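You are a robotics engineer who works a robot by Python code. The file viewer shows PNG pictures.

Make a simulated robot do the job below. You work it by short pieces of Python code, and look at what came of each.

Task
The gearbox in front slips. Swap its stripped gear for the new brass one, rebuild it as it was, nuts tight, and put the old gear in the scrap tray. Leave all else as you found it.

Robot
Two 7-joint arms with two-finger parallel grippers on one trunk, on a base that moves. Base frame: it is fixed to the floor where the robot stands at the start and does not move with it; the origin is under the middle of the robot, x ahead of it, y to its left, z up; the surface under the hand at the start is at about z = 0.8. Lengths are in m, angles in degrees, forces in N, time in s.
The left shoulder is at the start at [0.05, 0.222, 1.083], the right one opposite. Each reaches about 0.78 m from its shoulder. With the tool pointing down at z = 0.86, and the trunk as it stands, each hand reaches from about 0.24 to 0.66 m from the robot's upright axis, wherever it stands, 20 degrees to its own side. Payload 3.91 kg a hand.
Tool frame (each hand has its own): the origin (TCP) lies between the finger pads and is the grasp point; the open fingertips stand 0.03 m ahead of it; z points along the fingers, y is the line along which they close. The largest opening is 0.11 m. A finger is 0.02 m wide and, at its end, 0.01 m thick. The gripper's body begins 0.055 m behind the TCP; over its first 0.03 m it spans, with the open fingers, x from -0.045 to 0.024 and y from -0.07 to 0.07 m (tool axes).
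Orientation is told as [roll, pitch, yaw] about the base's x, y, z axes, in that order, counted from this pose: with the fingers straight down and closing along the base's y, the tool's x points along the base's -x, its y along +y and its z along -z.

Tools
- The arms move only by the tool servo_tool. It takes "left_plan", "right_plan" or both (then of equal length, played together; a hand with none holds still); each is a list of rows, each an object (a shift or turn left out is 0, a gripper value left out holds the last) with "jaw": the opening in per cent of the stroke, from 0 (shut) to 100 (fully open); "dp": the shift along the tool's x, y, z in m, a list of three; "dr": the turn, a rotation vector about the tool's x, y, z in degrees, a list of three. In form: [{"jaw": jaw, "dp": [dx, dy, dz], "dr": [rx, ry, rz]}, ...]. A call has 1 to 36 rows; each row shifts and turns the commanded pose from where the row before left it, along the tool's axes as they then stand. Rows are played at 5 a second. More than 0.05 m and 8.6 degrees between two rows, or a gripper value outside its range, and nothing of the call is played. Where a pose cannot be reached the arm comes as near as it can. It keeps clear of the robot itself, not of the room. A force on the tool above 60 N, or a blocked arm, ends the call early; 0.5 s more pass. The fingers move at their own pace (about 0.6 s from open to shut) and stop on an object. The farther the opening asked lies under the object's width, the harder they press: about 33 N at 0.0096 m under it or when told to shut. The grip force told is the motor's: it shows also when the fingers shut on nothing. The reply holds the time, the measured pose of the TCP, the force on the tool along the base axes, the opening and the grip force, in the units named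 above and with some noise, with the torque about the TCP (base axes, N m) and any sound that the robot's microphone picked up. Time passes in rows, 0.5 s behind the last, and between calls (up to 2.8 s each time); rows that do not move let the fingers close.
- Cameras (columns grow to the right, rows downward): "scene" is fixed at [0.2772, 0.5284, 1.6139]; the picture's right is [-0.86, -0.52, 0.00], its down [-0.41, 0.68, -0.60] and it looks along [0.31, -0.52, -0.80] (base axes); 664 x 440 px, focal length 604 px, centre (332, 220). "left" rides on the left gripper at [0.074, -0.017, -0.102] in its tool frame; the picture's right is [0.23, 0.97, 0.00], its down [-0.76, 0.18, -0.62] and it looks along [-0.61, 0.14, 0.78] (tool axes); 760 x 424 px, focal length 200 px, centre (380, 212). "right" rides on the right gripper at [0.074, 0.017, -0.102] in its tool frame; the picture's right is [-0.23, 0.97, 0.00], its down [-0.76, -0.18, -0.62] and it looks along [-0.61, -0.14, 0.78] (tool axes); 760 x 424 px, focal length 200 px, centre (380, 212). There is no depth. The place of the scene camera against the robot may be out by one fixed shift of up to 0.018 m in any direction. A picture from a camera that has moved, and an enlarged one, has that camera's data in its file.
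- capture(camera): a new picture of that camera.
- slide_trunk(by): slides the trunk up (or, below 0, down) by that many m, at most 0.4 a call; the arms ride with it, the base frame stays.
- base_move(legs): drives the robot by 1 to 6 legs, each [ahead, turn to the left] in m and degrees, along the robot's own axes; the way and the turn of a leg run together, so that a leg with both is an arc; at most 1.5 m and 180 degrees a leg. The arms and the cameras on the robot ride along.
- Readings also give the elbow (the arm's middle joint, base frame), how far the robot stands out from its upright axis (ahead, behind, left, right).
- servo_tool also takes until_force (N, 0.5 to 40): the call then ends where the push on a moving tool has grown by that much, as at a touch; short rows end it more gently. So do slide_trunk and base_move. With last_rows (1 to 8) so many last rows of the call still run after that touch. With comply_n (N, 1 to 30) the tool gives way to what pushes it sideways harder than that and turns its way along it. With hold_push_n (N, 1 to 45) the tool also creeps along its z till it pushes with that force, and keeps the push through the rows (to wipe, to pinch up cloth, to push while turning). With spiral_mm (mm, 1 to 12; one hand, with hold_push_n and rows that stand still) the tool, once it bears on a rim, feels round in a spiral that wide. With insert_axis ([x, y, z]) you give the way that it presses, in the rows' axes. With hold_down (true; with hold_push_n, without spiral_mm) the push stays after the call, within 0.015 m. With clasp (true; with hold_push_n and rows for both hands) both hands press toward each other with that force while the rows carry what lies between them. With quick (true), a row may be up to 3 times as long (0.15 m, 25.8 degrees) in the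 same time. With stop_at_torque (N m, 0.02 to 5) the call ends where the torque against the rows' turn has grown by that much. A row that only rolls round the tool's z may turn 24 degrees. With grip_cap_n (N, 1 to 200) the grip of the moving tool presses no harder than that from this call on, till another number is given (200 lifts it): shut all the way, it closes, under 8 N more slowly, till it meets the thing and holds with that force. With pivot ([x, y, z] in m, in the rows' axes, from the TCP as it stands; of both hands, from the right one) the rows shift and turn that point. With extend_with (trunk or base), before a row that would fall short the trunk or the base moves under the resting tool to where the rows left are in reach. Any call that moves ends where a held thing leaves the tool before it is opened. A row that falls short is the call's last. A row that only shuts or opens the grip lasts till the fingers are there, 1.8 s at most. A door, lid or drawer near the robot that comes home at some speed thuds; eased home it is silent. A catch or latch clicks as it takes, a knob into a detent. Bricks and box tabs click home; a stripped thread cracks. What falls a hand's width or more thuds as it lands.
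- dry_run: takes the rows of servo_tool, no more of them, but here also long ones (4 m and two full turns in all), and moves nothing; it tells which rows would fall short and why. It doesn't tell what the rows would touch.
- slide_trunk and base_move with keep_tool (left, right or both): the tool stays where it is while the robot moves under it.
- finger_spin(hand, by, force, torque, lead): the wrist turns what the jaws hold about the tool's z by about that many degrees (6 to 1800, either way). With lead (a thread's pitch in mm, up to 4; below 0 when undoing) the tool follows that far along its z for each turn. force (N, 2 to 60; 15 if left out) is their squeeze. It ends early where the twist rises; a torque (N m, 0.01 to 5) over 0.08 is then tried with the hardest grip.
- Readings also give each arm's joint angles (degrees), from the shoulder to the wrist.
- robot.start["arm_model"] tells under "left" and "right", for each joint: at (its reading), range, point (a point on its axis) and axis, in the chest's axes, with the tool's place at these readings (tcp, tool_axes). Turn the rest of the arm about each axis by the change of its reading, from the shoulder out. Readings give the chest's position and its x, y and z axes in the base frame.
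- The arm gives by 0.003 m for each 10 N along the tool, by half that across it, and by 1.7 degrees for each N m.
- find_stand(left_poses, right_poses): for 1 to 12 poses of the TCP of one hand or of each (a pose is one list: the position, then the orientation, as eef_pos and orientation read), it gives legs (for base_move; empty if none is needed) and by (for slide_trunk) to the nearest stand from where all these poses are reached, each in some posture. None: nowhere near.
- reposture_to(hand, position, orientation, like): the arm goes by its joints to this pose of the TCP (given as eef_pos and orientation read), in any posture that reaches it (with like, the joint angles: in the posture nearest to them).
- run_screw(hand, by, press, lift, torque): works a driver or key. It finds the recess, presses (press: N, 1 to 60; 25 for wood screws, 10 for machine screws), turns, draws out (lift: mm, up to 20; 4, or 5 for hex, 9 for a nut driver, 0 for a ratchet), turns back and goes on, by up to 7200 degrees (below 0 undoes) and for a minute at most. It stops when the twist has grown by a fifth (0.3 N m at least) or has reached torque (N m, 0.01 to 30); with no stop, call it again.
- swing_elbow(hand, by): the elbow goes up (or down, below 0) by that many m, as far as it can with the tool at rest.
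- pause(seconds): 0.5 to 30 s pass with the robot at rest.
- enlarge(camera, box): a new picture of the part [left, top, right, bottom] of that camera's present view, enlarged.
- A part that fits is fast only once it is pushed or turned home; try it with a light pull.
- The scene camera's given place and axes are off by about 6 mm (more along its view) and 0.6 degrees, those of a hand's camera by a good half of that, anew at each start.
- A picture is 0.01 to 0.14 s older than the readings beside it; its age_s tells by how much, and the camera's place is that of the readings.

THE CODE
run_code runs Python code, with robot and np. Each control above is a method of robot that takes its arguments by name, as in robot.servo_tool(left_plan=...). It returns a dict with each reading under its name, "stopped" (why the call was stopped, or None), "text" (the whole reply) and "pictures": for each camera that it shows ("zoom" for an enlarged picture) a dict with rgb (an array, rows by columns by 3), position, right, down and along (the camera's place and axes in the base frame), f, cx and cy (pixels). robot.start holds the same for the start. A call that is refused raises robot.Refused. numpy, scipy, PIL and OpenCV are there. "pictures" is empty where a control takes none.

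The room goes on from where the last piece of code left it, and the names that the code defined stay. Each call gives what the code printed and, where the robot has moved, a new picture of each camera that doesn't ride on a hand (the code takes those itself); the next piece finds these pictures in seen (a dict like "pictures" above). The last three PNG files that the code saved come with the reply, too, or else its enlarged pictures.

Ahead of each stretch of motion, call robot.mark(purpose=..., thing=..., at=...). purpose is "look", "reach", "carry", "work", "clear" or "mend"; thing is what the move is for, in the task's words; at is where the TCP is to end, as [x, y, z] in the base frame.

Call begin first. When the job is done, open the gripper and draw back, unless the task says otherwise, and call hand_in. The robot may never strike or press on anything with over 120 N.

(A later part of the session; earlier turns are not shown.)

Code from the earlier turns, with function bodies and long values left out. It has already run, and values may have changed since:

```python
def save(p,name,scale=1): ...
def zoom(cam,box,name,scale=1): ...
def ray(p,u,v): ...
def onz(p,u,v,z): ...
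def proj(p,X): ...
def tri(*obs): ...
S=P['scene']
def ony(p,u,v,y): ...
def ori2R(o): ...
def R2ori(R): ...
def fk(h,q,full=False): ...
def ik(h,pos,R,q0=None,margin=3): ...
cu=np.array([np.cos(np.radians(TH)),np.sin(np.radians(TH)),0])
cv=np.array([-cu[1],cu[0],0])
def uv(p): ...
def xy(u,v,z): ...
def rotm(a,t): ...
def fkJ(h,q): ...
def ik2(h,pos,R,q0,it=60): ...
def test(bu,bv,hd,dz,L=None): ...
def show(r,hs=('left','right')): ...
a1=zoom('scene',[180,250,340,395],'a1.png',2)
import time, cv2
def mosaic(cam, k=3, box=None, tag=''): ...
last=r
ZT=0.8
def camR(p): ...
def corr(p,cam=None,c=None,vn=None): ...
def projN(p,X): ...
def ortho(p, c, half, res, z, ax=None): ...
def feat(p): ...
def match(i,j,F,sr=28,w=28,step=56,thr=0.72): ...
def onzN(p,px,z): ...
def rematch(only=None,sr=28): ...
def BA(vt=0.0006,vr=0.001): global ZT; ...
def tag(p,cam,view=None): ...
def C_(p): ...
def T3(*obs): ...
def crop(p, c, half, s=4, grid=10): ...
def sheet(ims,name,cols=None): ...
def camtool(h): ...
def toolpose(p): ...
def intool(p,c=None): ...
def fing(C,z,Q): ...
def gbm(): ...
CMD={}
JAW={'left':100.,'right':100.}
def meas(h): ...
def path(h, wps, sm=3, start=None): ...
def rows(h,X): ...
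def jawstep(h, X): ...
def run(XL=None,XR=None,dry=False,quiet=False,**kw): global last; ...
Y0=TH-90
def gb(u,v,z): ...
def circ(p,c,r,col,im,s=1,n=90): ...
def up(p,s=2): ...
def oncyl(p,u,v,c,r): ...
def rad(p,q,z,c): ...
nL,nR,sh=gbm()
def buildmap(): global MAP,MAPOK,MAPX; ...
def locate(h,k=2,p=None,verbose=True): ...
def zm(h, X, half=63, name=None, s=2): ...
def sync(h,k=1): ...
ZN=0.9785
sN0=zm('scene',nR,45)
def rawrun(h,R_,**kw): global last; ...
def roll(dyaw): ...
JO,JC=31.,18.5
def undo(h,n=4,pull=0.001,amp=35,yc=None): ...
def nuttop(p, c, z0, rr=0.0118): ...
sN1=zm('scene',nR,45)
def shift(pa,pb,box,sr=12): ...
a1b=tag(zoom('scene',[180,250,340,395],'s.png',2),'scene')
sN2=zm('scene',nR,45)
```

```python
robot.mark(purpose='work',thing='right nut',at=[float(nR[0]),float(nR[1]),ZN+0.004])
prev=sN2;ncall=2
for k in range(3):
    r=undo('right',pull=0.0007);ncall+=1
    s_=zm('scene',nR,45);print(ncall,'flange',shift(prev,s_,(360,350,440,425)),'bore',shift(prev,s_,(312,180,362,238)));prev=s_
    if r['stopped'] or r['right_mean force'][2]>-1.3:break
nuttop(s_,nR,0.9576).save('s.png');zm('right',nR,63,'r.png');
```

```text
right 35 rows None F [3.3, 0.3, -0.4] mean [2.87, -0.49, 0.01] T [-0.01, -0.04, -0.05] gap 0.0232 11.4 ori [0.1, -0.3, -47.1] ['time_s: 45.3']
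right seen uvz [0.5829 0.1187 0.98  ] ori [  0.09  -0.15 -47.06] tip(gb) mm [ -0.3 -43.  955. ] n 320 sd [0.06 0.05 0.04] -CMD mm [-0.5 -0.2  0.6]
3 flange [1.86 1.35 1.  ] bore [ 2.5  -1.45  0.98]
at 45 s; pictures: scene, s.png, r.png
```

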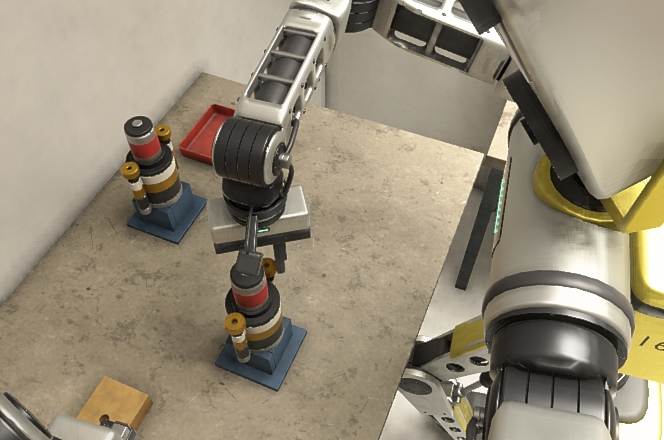

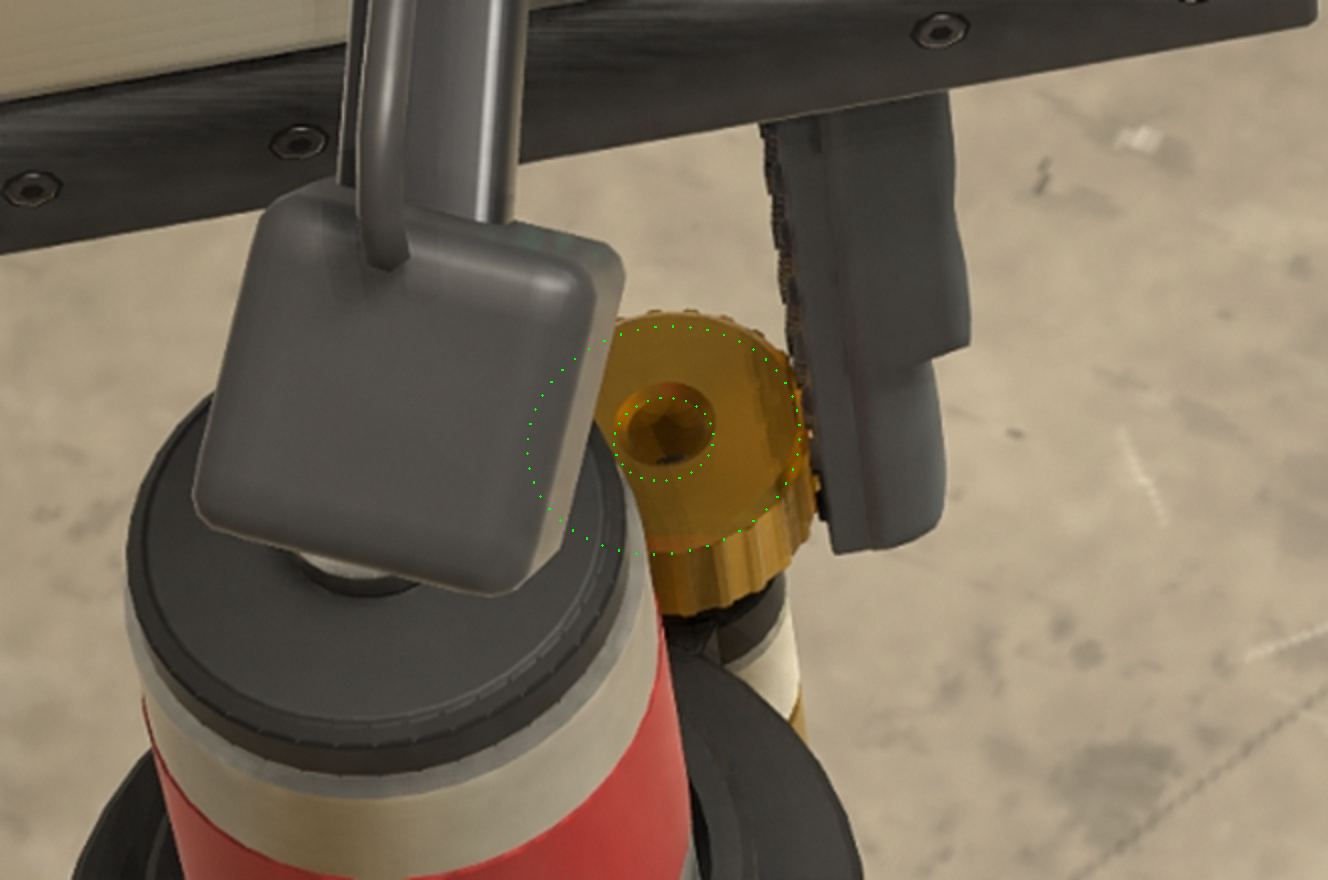

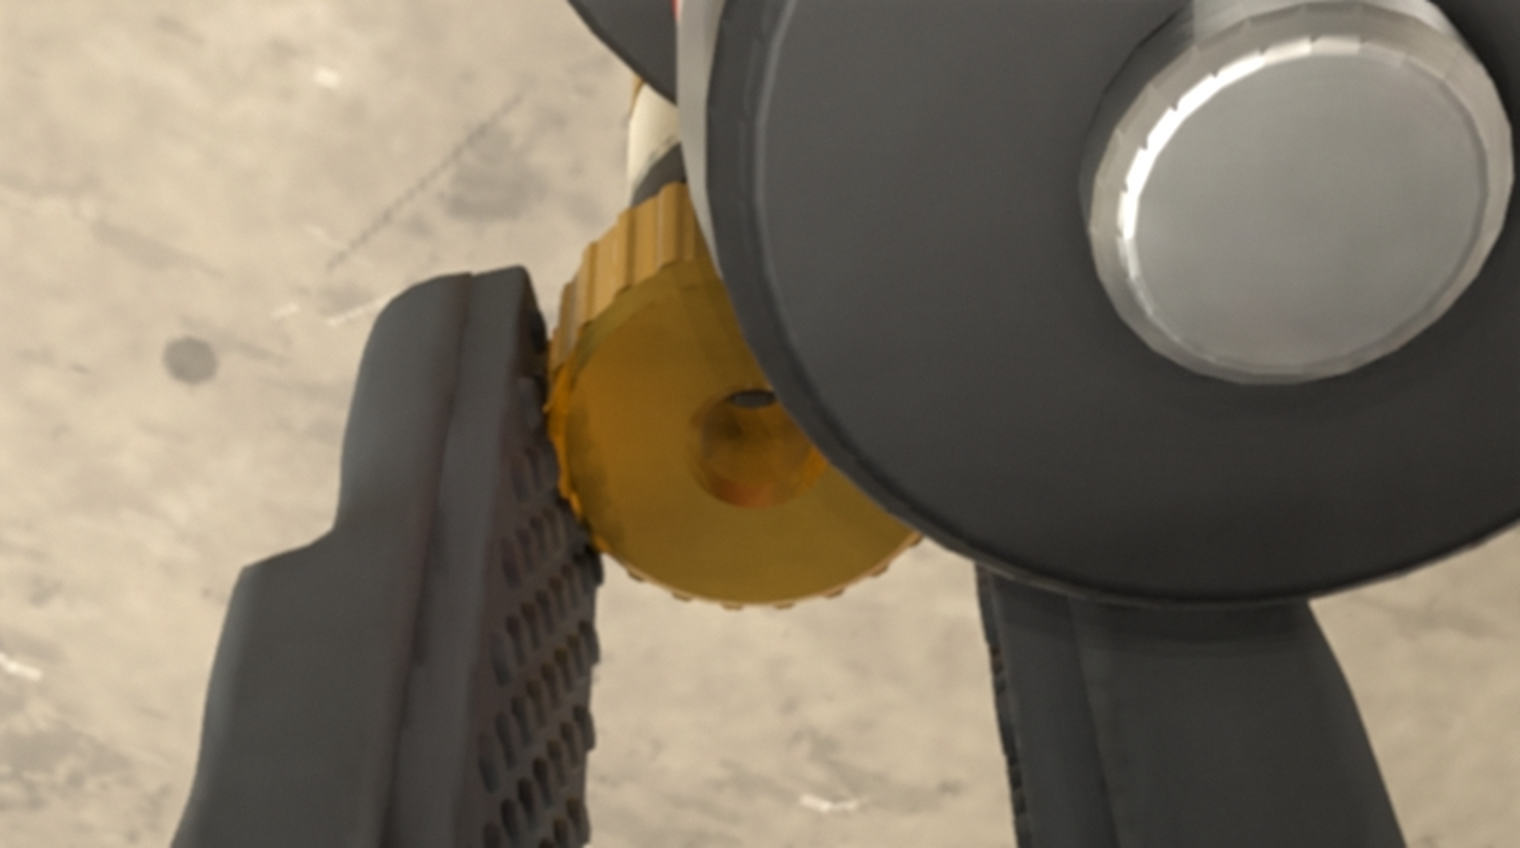

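```python
r=rawrun('right',[{'dp':[0,0,-0.0012]},{},{},{}]);sync('right')
s_=zm('scene',nR,45);print('flange',shift(prev,s_,(360,350,440,425)),'bore',shift(prev,s_,(312,180,362,238)));prev=s_
nuttop(s_,nR,0.9576).save('s.png')
```

```text
right 4 rows None F [3.0, -0.5, -2.7] mean [2.28, -0.39, -2.14] T [0.03, 0.01, 0.0] gap 0.0232 11.6 ori [0.1, -0.3, -47.1] ['time_s: 46.2']
right seen uvz [0.5826 0.1187 0.98  ] ori [  0.07  -0.16 -47.07] tip(gb) mm [ -0.6 -43.  955. ] n 319 sd [0.06 0.05 0.04] -CMD mm [-0.3 -0.   0. ]
flange [1.28 0.51 1.  ] bore [1.45 0.35 0.99]
at 46 s; pictures: scene, s.png
```

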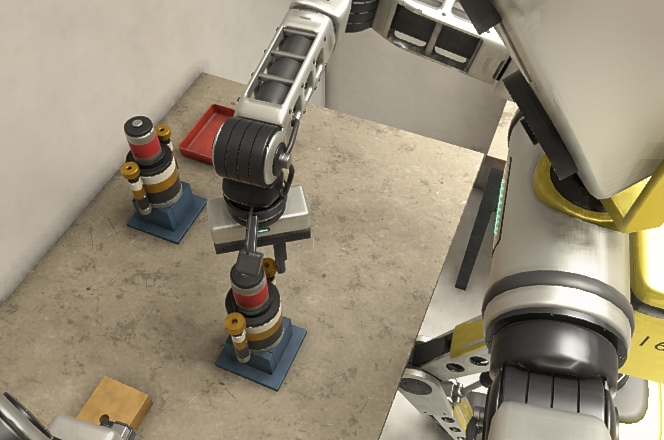

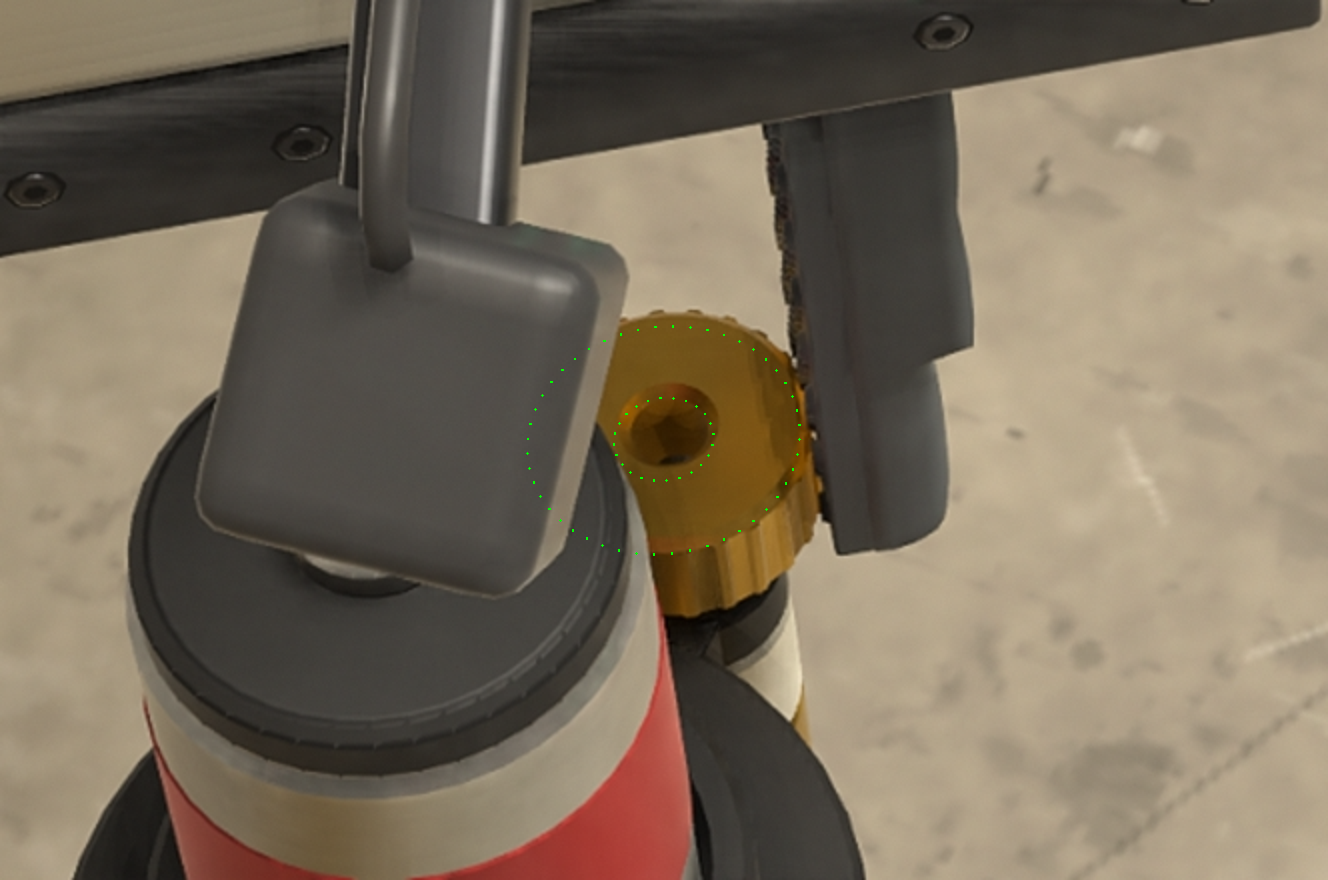

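```python
def risefrom(a,b,bx=(312,175,362,235)):
    f=np.array(shift(a,b,(360,350,440,425)),float);n=np.array(shift(a,b,bx,20),float);return round(-(n[1]-f[1])/3.16,2),n[2]
robot.mark(purpose='work',thing='right nut',at=[float(nR[0]),float(nR[1]),ZN+0.005])
for k in range(2):
    r=undo('right',pull=0.0006);ncall+=1
    s_=zm('scene',nR,45);d=risefrom(prev,s_);print(ncall,'rise',d,'total',risefrom(sN2,s_,(312,180,362,238)));prev=s_
    if r['stopped'] or r['right_mean force'][2]>-1.0 or d[0]<0.4:break
nuttop(s_,nR,0.9576).save('s.png');zm('right',nR,63,'r.png');
```

```text
right 35 rows None F [-0.8, 0.6, -1.0] mean [-0.38, 0.49, 0.23] T [0.0, -0.01, 0.02] gap 0.0242 13.3 ori [0.1, -0.2, -47.3] ['time_s: 57.2']
right seen uvz [0.5826 0.1191 0.982 ] ori [  0.09  -0.05 -47.25] tip(gb) mm [ -0.6 -42.6 957. ] n 315 sd [0.06 0.05 0.04] -CMD mm [-0.   0.3  2. ]
4 rise (np.float64(0.56), np.float64(0.98)) total (np.float64(1.48), np.float64(0.98))
at 57 s; pictures: scene, s.png, r.png
```

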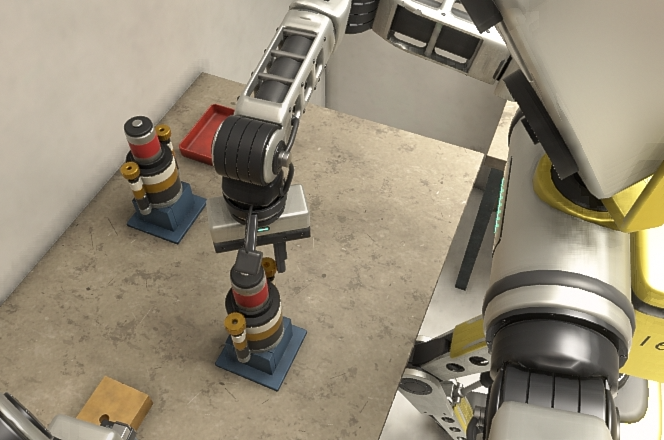

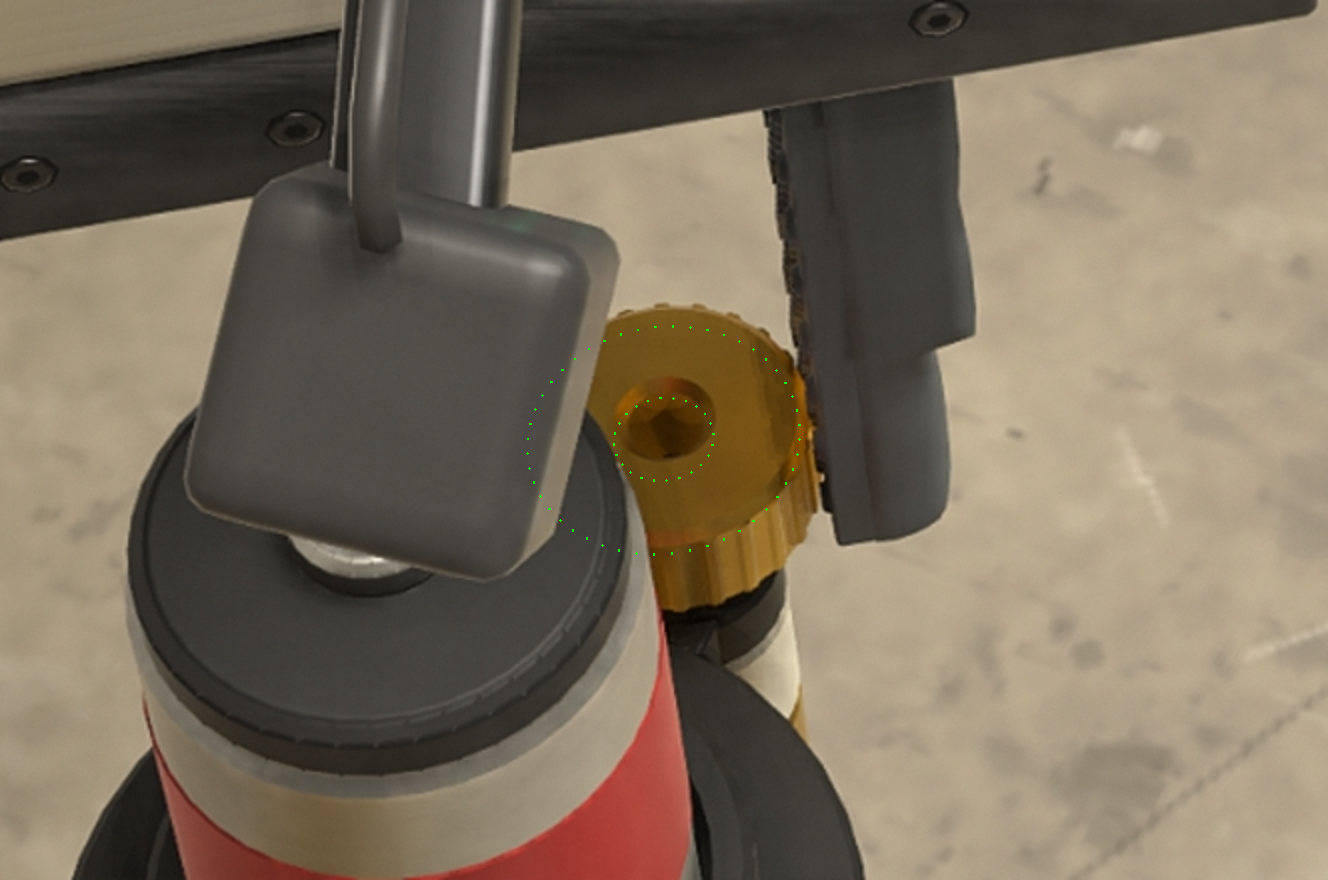

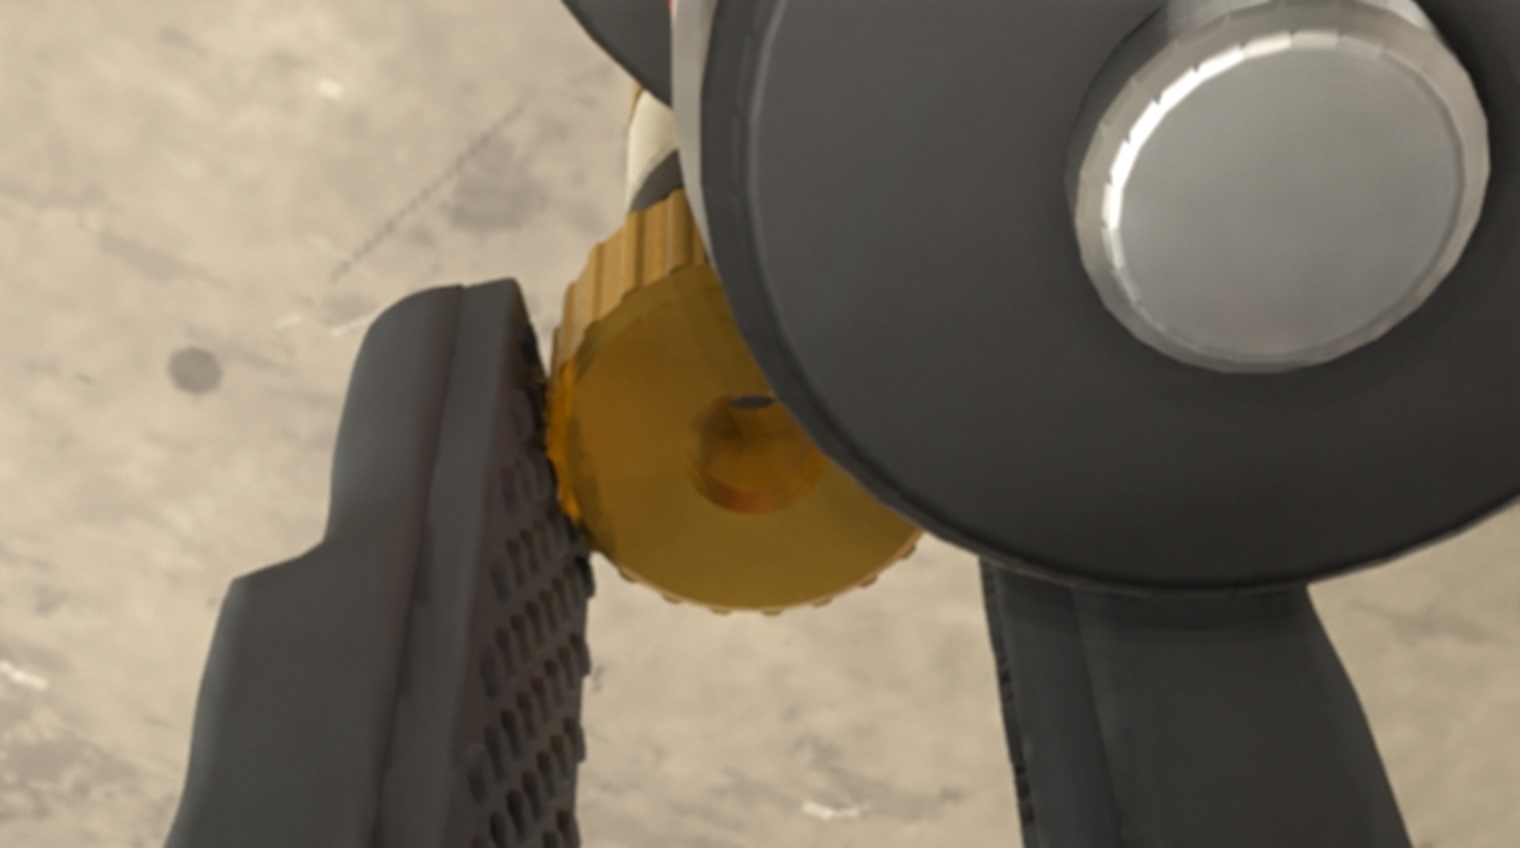

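```python
r=rawrun('right',[{'dp':[0,0,-0.0012]},{},{},{}]);sync('right')
s_=zm('scene',nR,45);d=risefrom(prev,s_);print('rise',d);prev=s_
def undo(h,n=4,pull=0.0016,back=0.001,amp=35,yc=None):
    yc=Y0 if yc is None else yc
    y=CMD[h][5];R_=[{'dp':[0,0,back]}] if back else []
    for k in range(n):
        if k or JAW[h]<JO-1:R_.append({'jaw':JO})
        R_+=roll(yc-amp-y)+[{'jaw':JC}]+roll(2*amp);y=yc+amp
    if pull:R_+=[{'dp':[0,0,-pull]},{},{}]
    r=rawrun(h,R_);sync(h);return r
nuttop(s_,nR,0.9576).save('s.png')
```

```text
right 4 rows None F [0.9, -0.6, -6.2] mean [1.37, 0.26, -4.81] T [0.03, -0.03, 0.0] gap 0.0242 12.8 ori [0.0, -0.2, -47.3] ['time_s: 58.1']
right seen uvz [0.5823 0.1191 0.982 ] ori [  0.04  -0.09 -47.31] tip(gb) mm [ -1.  -42.6 957. ] n 314 sd [0.06 0.06 0.04] -CMD mm [-0.3  0.   0. ]
rise (np.float64(0.03), np.float64(0.99))
at 58 s; pictures: scene, s.png
```

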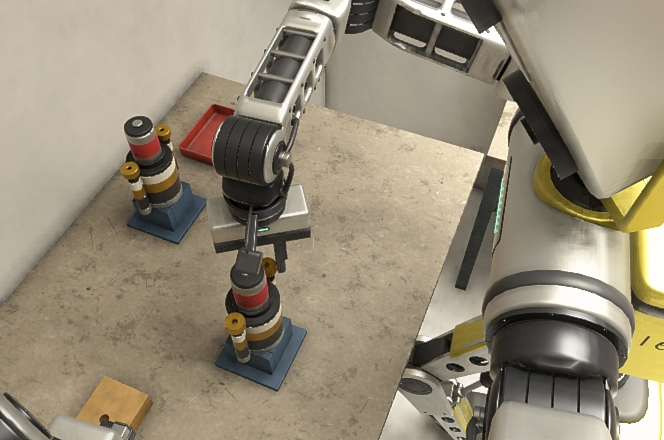

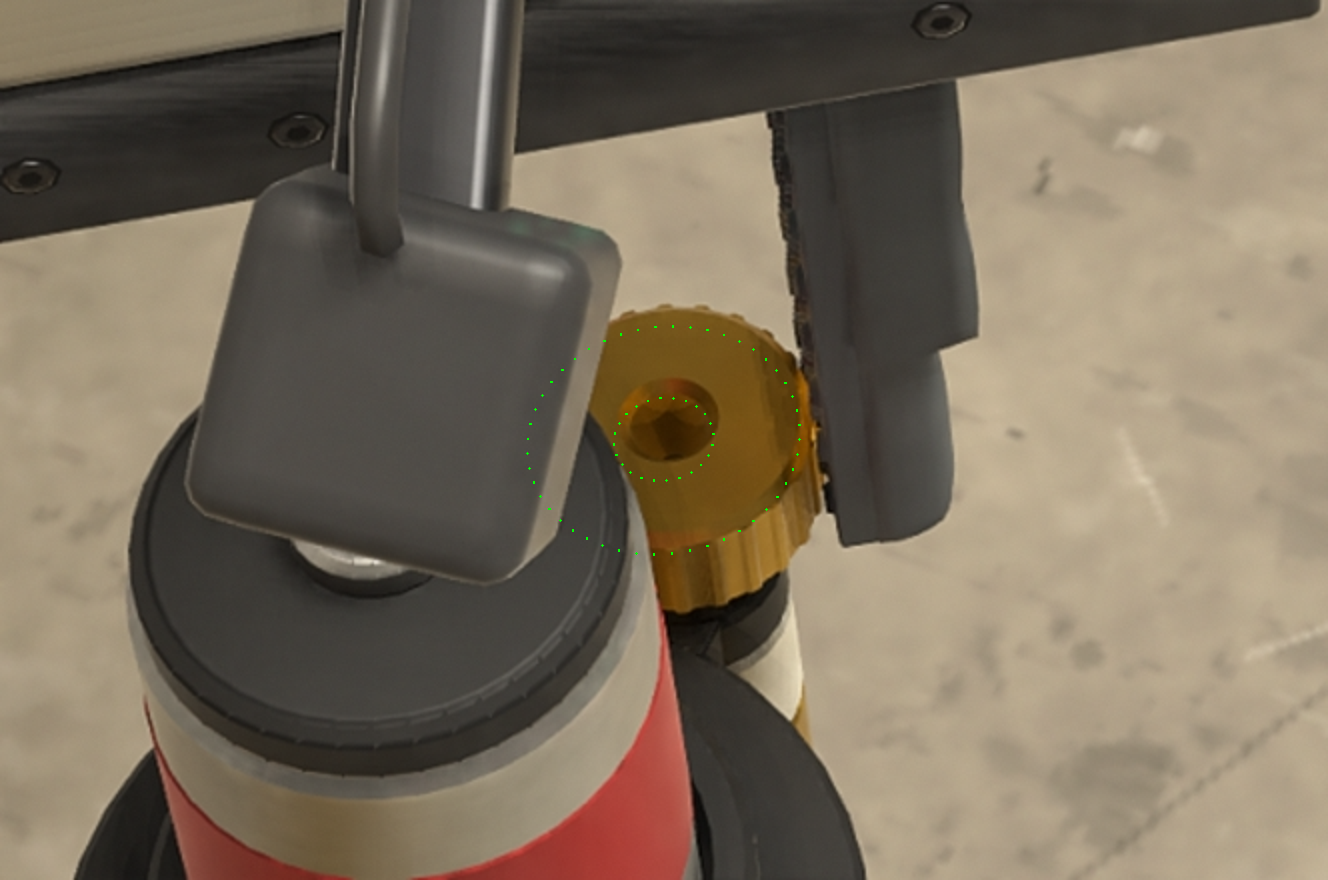

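```python
robot.mark(purpose='work',thing='right nut',at=[float(nR[0]),float(nR[1]),ZN+0.006])
for k in range(3):
    r=undo('right',pull=0.0016,back=0.002 if k==0 else 0.001);ncall+=1
    s_=zm('scene',nR,45);d=risefrom(prev,s_);print(ncall,'rise',d,'total',risefrom(sN2,s_,(312,180,362,238)));prev=s_
    if r['stopped'] or r['right_mean force'][2]>-1.5 or not 0.35<d[0]<1.1:break
nuttop(s_,nR,0.9576).save('s.png');zm('right',nR,63,'r.png');
```

```text
right 36 rows None F [0.5, 0.7, -2.6] mean [-0.35, -0.01, -2.64] T [0.02, 0.0, 0.0] gap 0.0241 13.4 ori [0.1, -0.2, -47.2] ['time_s: 68.8']
right seen uvz [0.5823 0.1192 0.9831] ori [  0.1   -0.03 -47.21] tip(gb) mm [ -0.9 -42.5 958.1] n 322 sd [0.06 0.05 0.04] -CMD mm [0.  0.1 1.1]
5 rise (np.float64(0.49), np.float64(0.98)) total (np.float64(2.38), np.float64(0.96))
right 36 rows None F [-0.4, 0.2, -1.2] mean [-0.11, -0.23, -0.43] T [0.01, 0.03, 0.02] gap 0.0241 12.4 ori [0.3, -0.1, -47.5] ['time_s: 79.3']
right seen uvz [0.5826 0.1183 0.9845] ori [  0.18  -0.07 -47.45] tip(gb) mm [ -0.6 -43.3 959.5] n 325 sd [0.06 0.06 0.04] -CMD mm [ 0.3 -0.9  1.4]
6 rise (np.float64(1.47), np.float64(0.98)) total (np.float64(3.83), np.float64(0.97))
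at 79 s; pictures: scene, s.png, r.png
```

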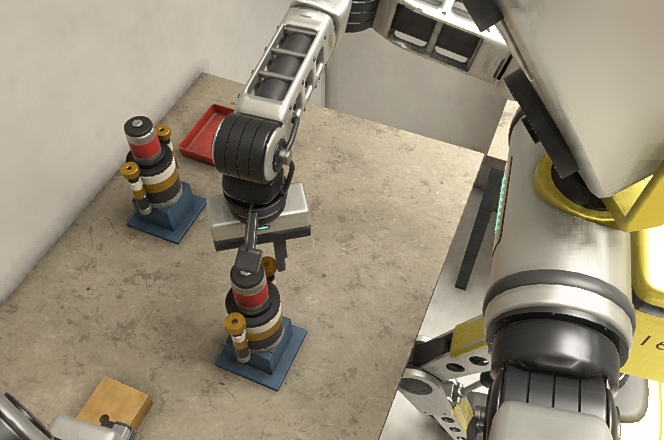

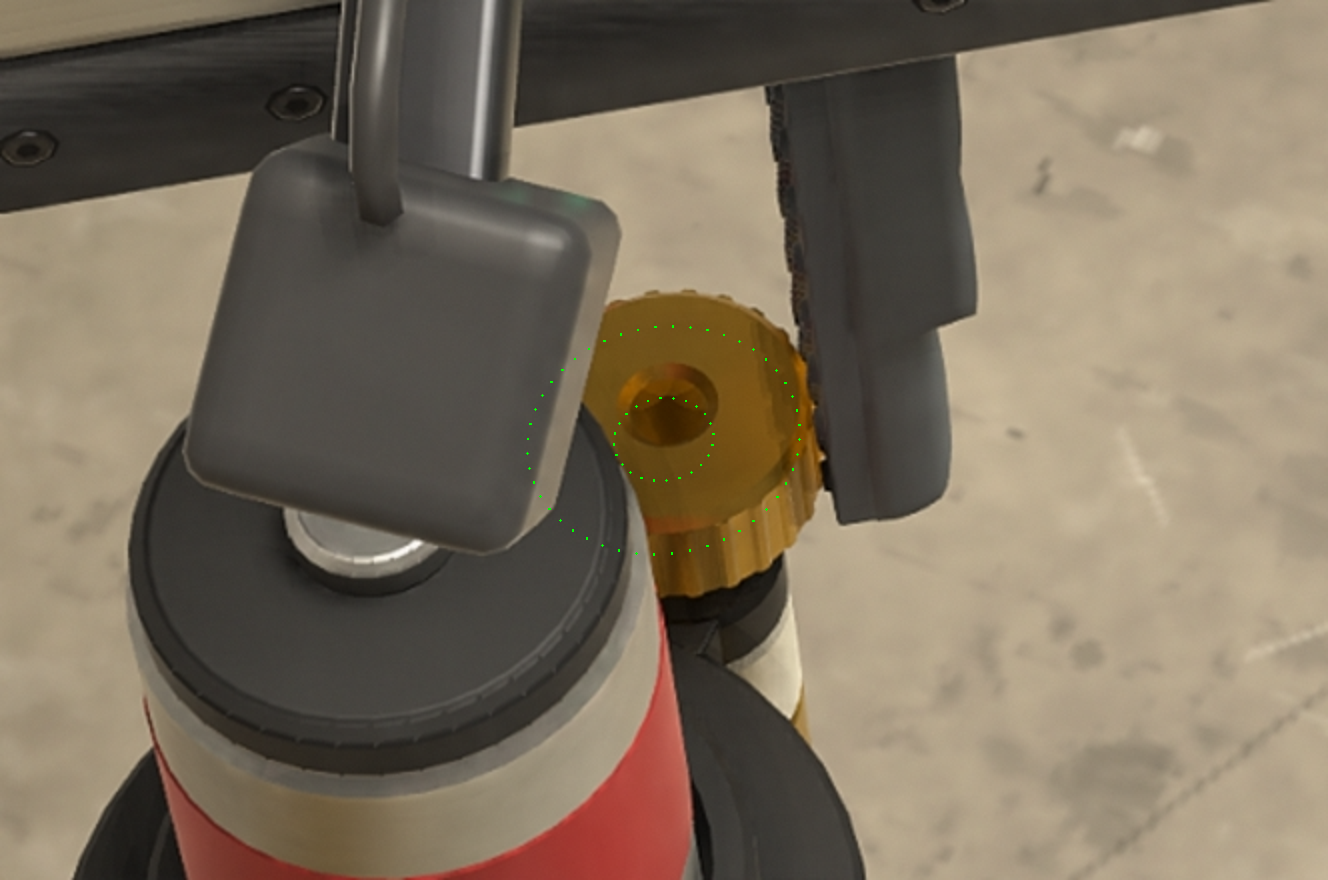

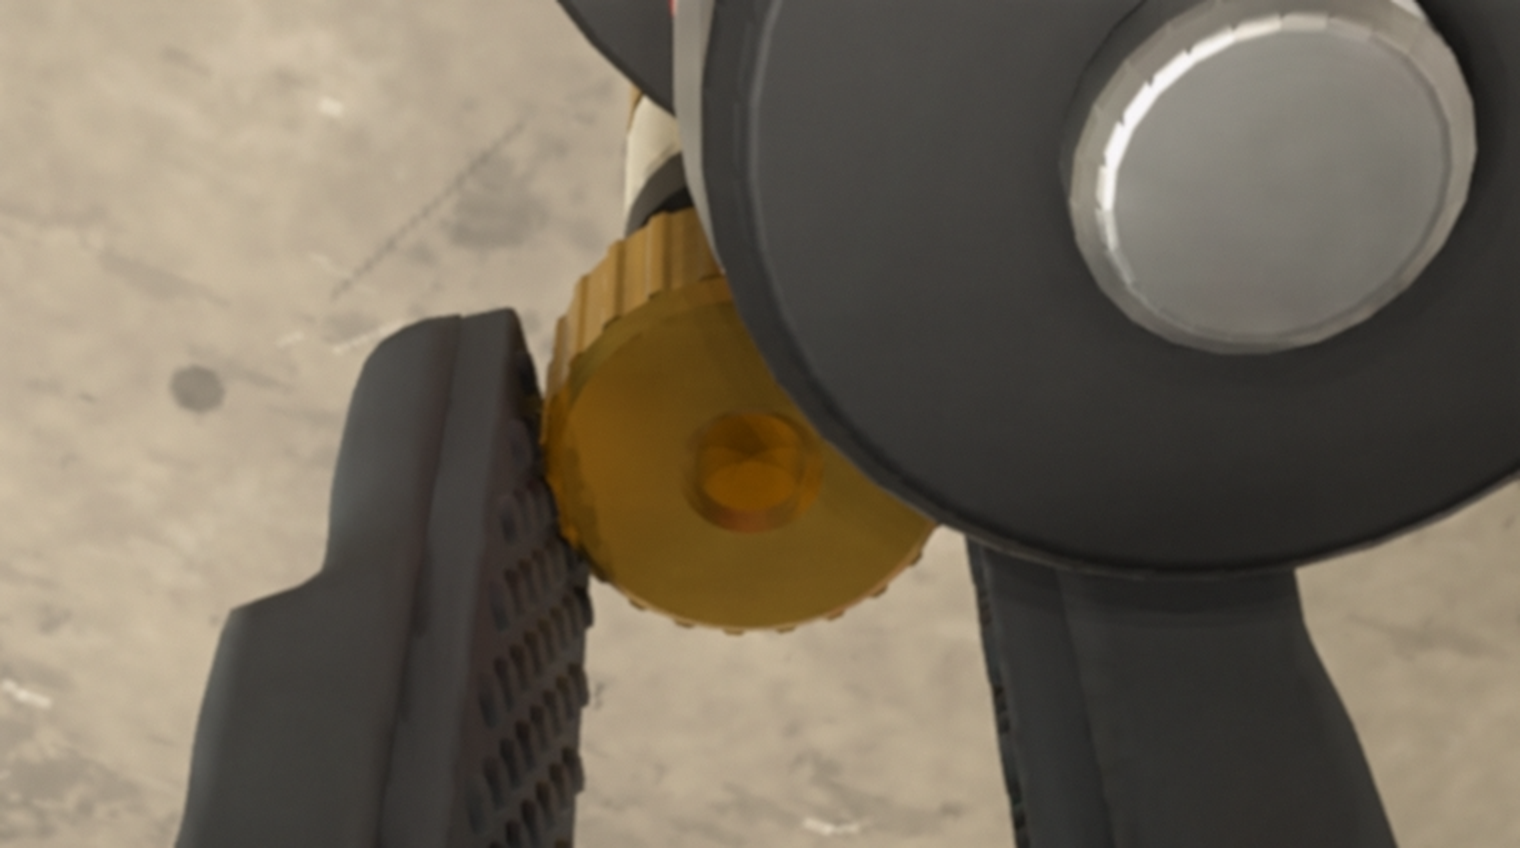

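```python
PKR=xy(0.50,0.02,0)
robot.mark(purpose='carry',thing='right nut',at=[float(PKR[0]),float(PKR[1]),0.839])
X=path('right',[(CMD['right'][:3]+[0,0,0.016],None,None,0.004)],sm=1)
run(XR=X,until_force=4);sync('right')
s_=zm('scene',nR,45,'s.png');g=zm('right',nR+[0,0,0.015],63,'r.png')
```

```text
right uvz [0.5831 0.1184 0.9997] ori [  0.11  -0.09 -47.58] err mm [ 0.6  0.  -0.8] F [1.4, 1.0, 0.0] T [-0.01, 0.03, 0.03] gap 0.0241 12.7 q [102.8, 8.8, -91.5, 97.3, -77.7, 88.9, -29.4]
4 rows None ['time_s: 81.3', "right joints allow a turn about the tool's z of: [250.0, -140.0]"]
right seen uvz [0.5818 0.1186 0.9994] ori [  0.18  -0.07 -47.57] tip(gb) mm [ -1.4 -43.1 974.4] n 334 sd [0.07 0.06 0.04] -CMD mm [-0.8  0.2 -1.1]
at 81 s; pictures: scene, s.png, r.png
```

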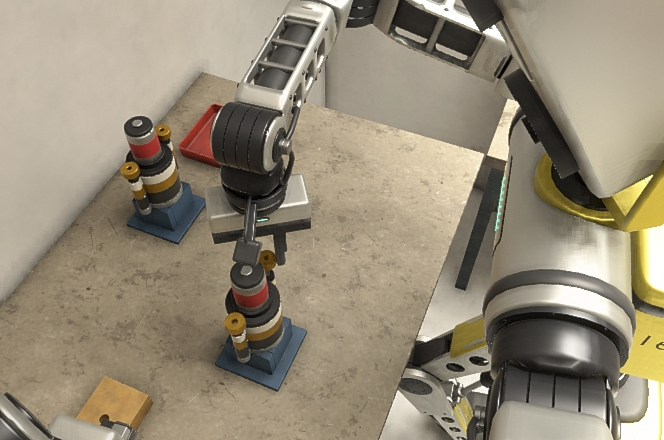

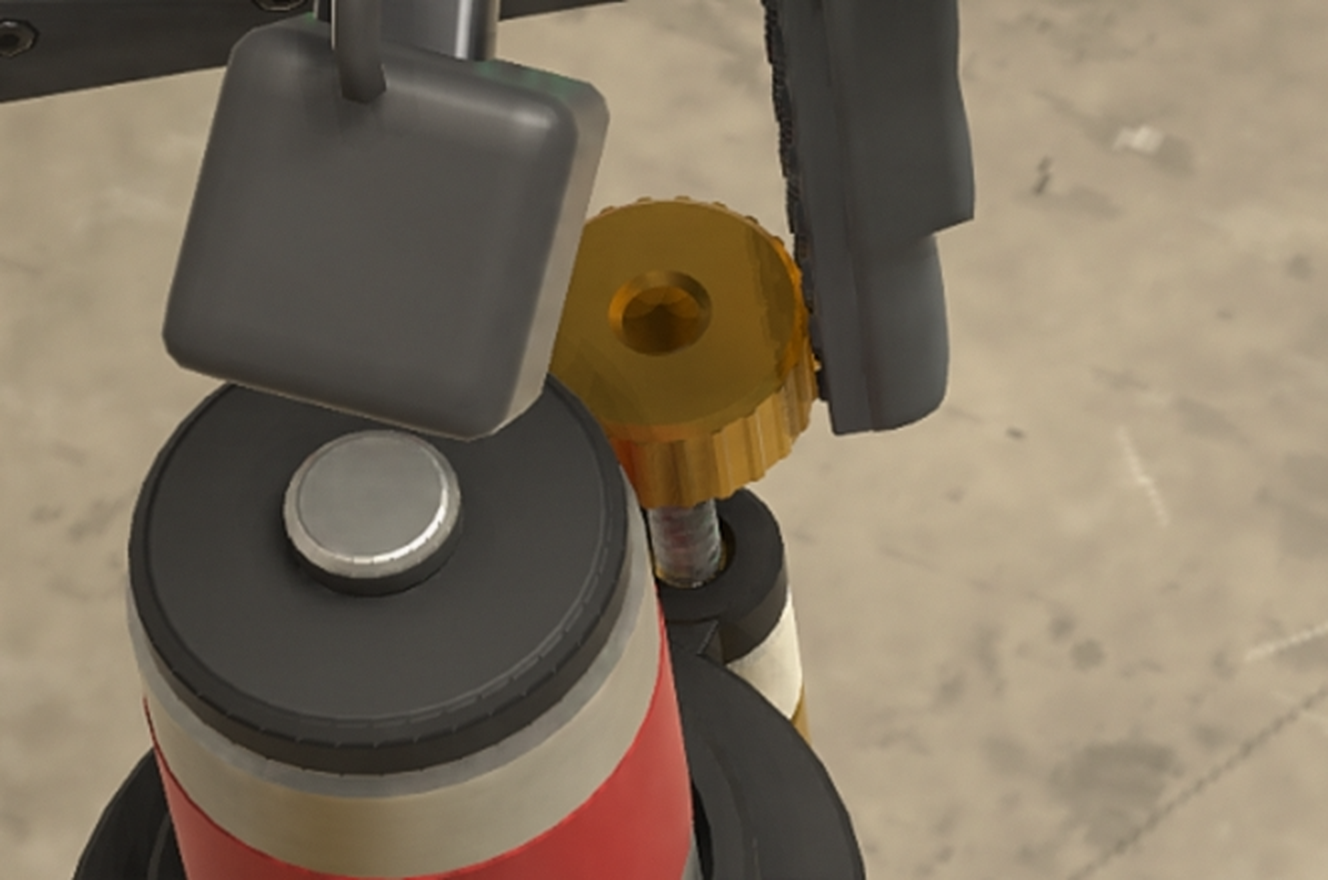

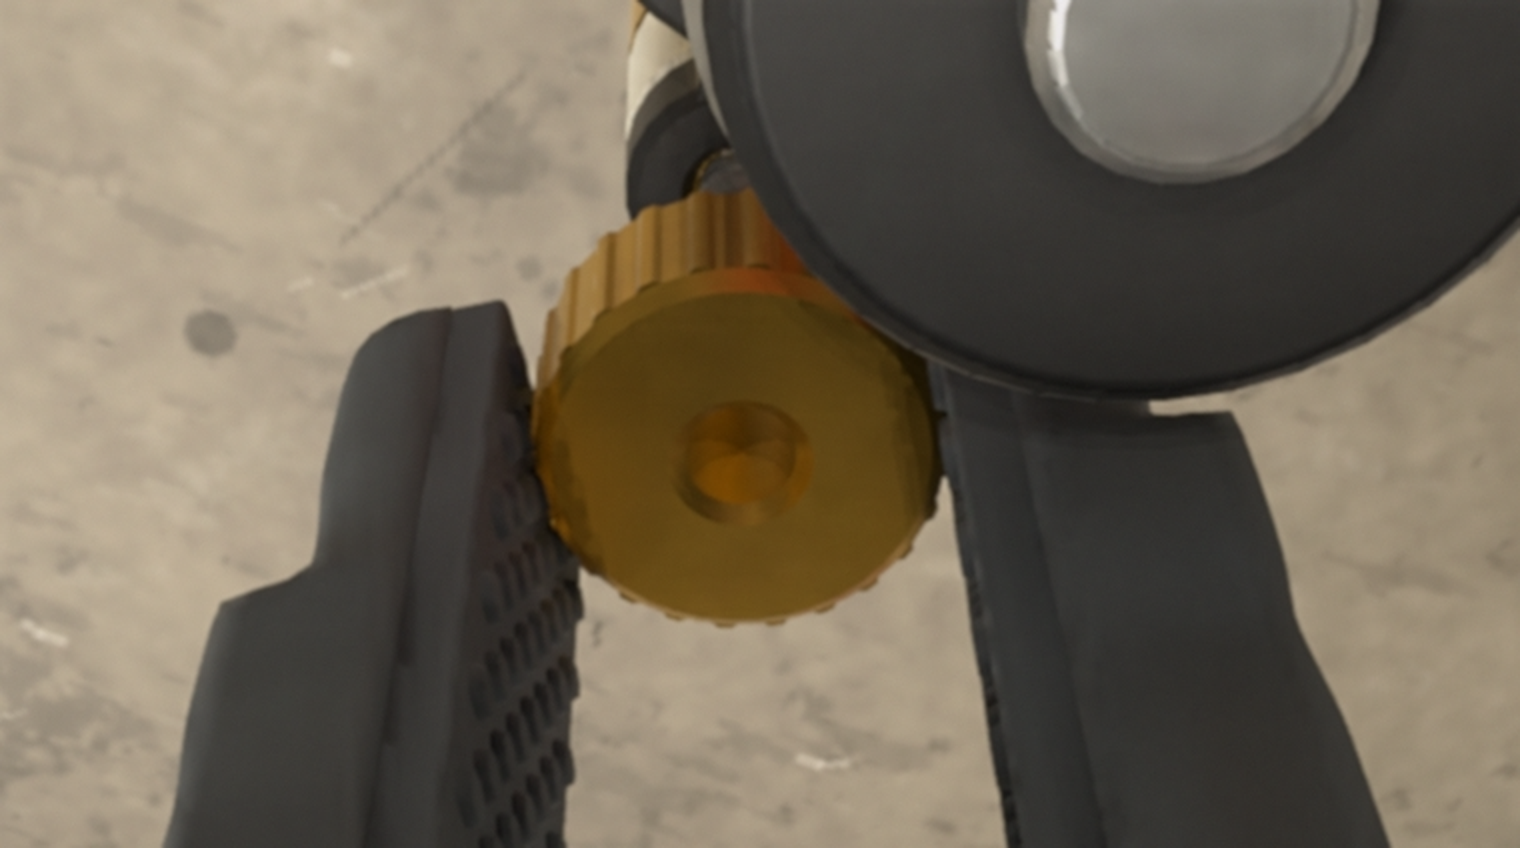

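```python
Xn,_,res=T3((s_,330,156),(g,371,231.5));Rr=ori2R(CMD['right'][3:]);off=Rr.T@(Xn-CMD['right'][:3]);print('nut top in tool',off,res)
PKR=xy(0.53,0.0,0);zpl=ZT+0.018+off[2]
robot.mark(purpose='carry',thing='right nut',at=[float(PKR[0]),float(PKR[1]),float(zpl)])
c=CMD['right'][:3]
X=path('right',[(c+[0,0,0.008],None,None,0.012),(c+[0,0,0.01]-0.05*cv-0.015*cu,-50,None,0.035),(PKR+[0,0,0.90],-55,None,0.04),(PKR+[0,0,zpl+0.006],-55,None,0.025)])
run(XR=X);sync('right')
run(XR=path('right',[(PKR+[0,0,zpl-0.003],-55,None,0.002)],sm=1),until_force=2.5);sync('right')
zm('scene',PKR+[0,0,0.81],45,'s.png');g=zm('right',PKR+[0,0,0.81],63,'r.png')
```

```text
nut top in tool [-0.0005 -0.0001  0.0225] [array([-0.3,  0.5]), array([-0.4,  0.7])]
right uvz [ 0.531  -0.0012  0.8674] ori [ -0.08   0.28 -54.79] err mm [ 1.  -1.2 21.6] F [0.8, -0.1, -0.7] T [-0.04, -0.01, -0.02] gap 0.0202 0.0 q [90.9, 29.8, -105.6, 125.7, -98.2, 77.2, -13.8]
10 rows stopped in row 10 (right hand): the held thing left the tool; the commanded pose is now the measured one ['time_s: 83.6', "right joints allow a turn about the tool's z of: [190.0, -160.0]", 'heard: thud', 'stopped in row 10 (right hand): the held thing left the tool; the commanded pose is now the measured one']
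right seen uvz [0.5311 0.0003 0.8681] ori [ -0.07   0.27 -54.79] tip(gb) mm [ -52.2 -161.3  843.1] n 131 sd [0.07 0.1  0.07] -CMD mm [0.1 1.5 0.8]
right uvz [ 0.5301 -0.0008  0.8368] ori [ -0.01   0.16 -54.64] err mm [ 0.1 -0.8  0.1] F [-0.9, -0.5, 0.0] T [0.02, -0.01, 0.02] gap 0.0202 0.1 q [87.1, 29.2, -108.5, 124.1, -103.4, 75.0, -13.4]
16 rows None ['time_s: 87.1', "right joints allow a turn about the tool's z of: [190.0, -160.0]"]
right seen uvz [ 0.5299 -0.0004  0.8371] ori [ -0.07   0.27 -54.76] tip(gb) mm [ -53.4 -162.   812.1] n 97 sd [0.06 0.11 0.07] -CMD mm [-0.1 -0.4  0.4]
at 87 s; pictures: scene, s.png, r.png
```

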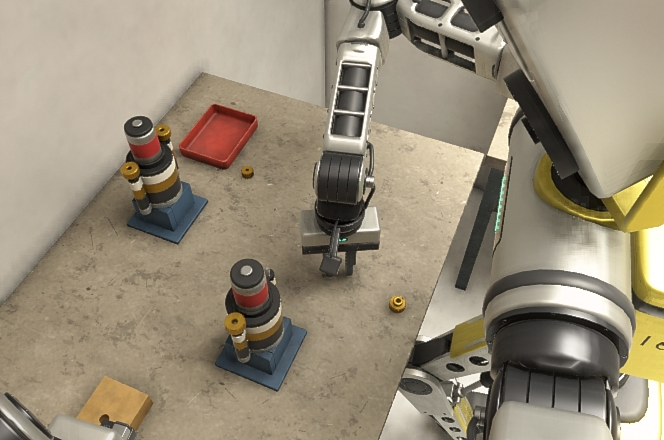

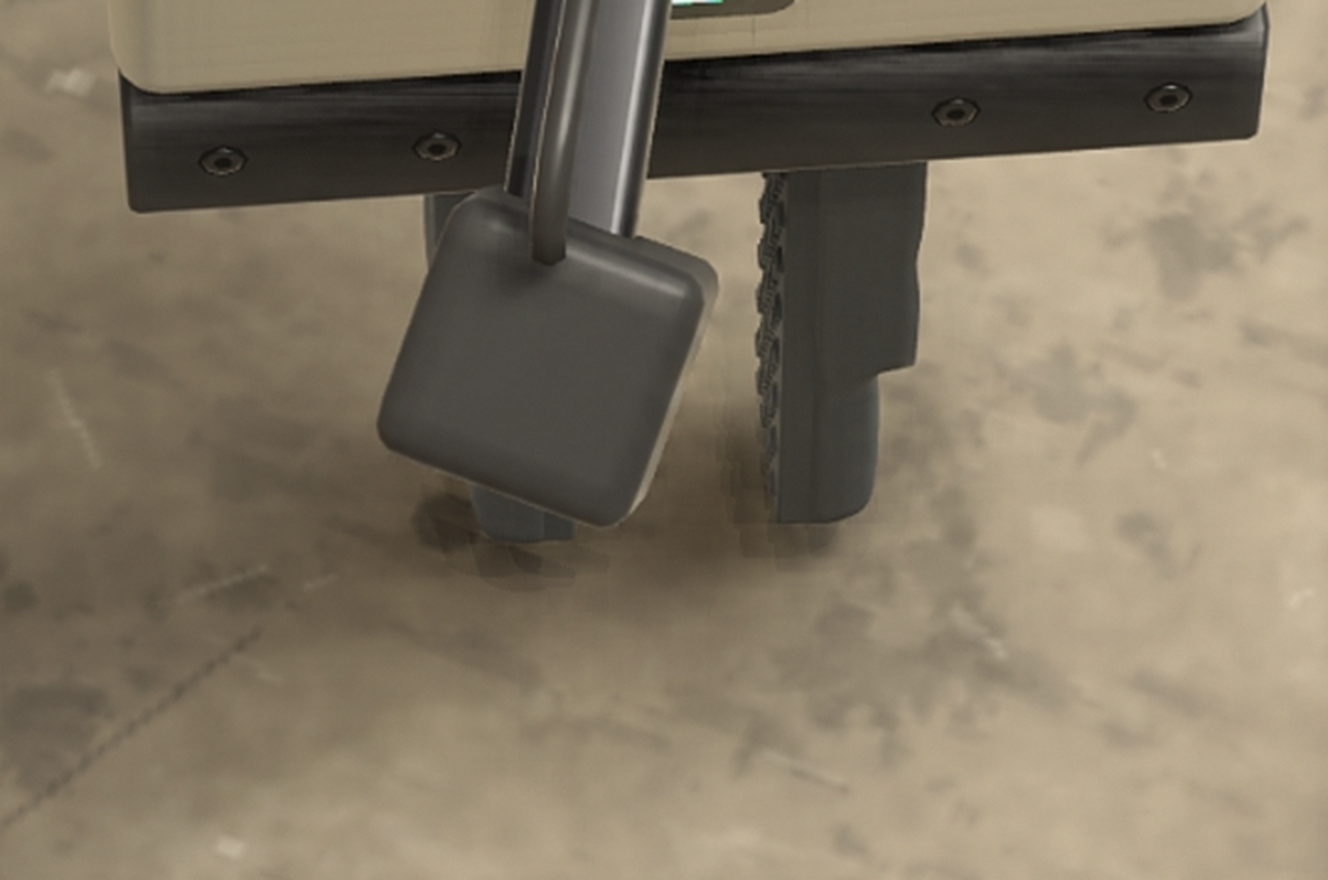

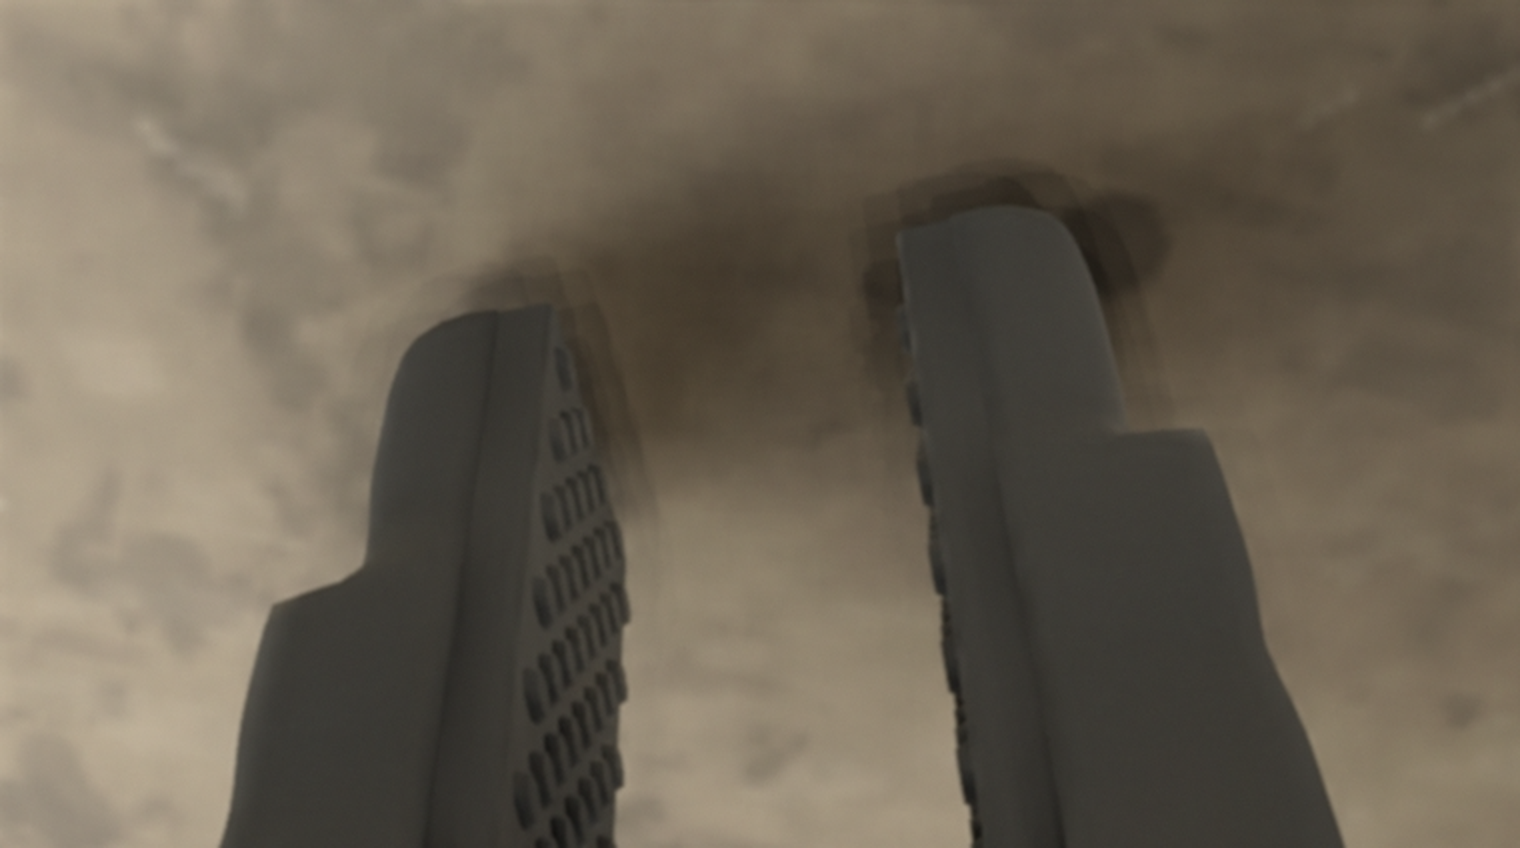

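```python
Nf=onz(corr(dict(S,cam='scene')),397,303,0.81);print(uv(Nf))
n1=zm('scene',Nf,40,'s.png');n2=zm('right',Nf,90,'r.png')
n3=zm('scene',gb(0,0,0.93),80,'s2.png')
```

```text
[0.4268 0.0204 0.81  ]
at 87 s; pictures: s.png, r.png, s2.png
```

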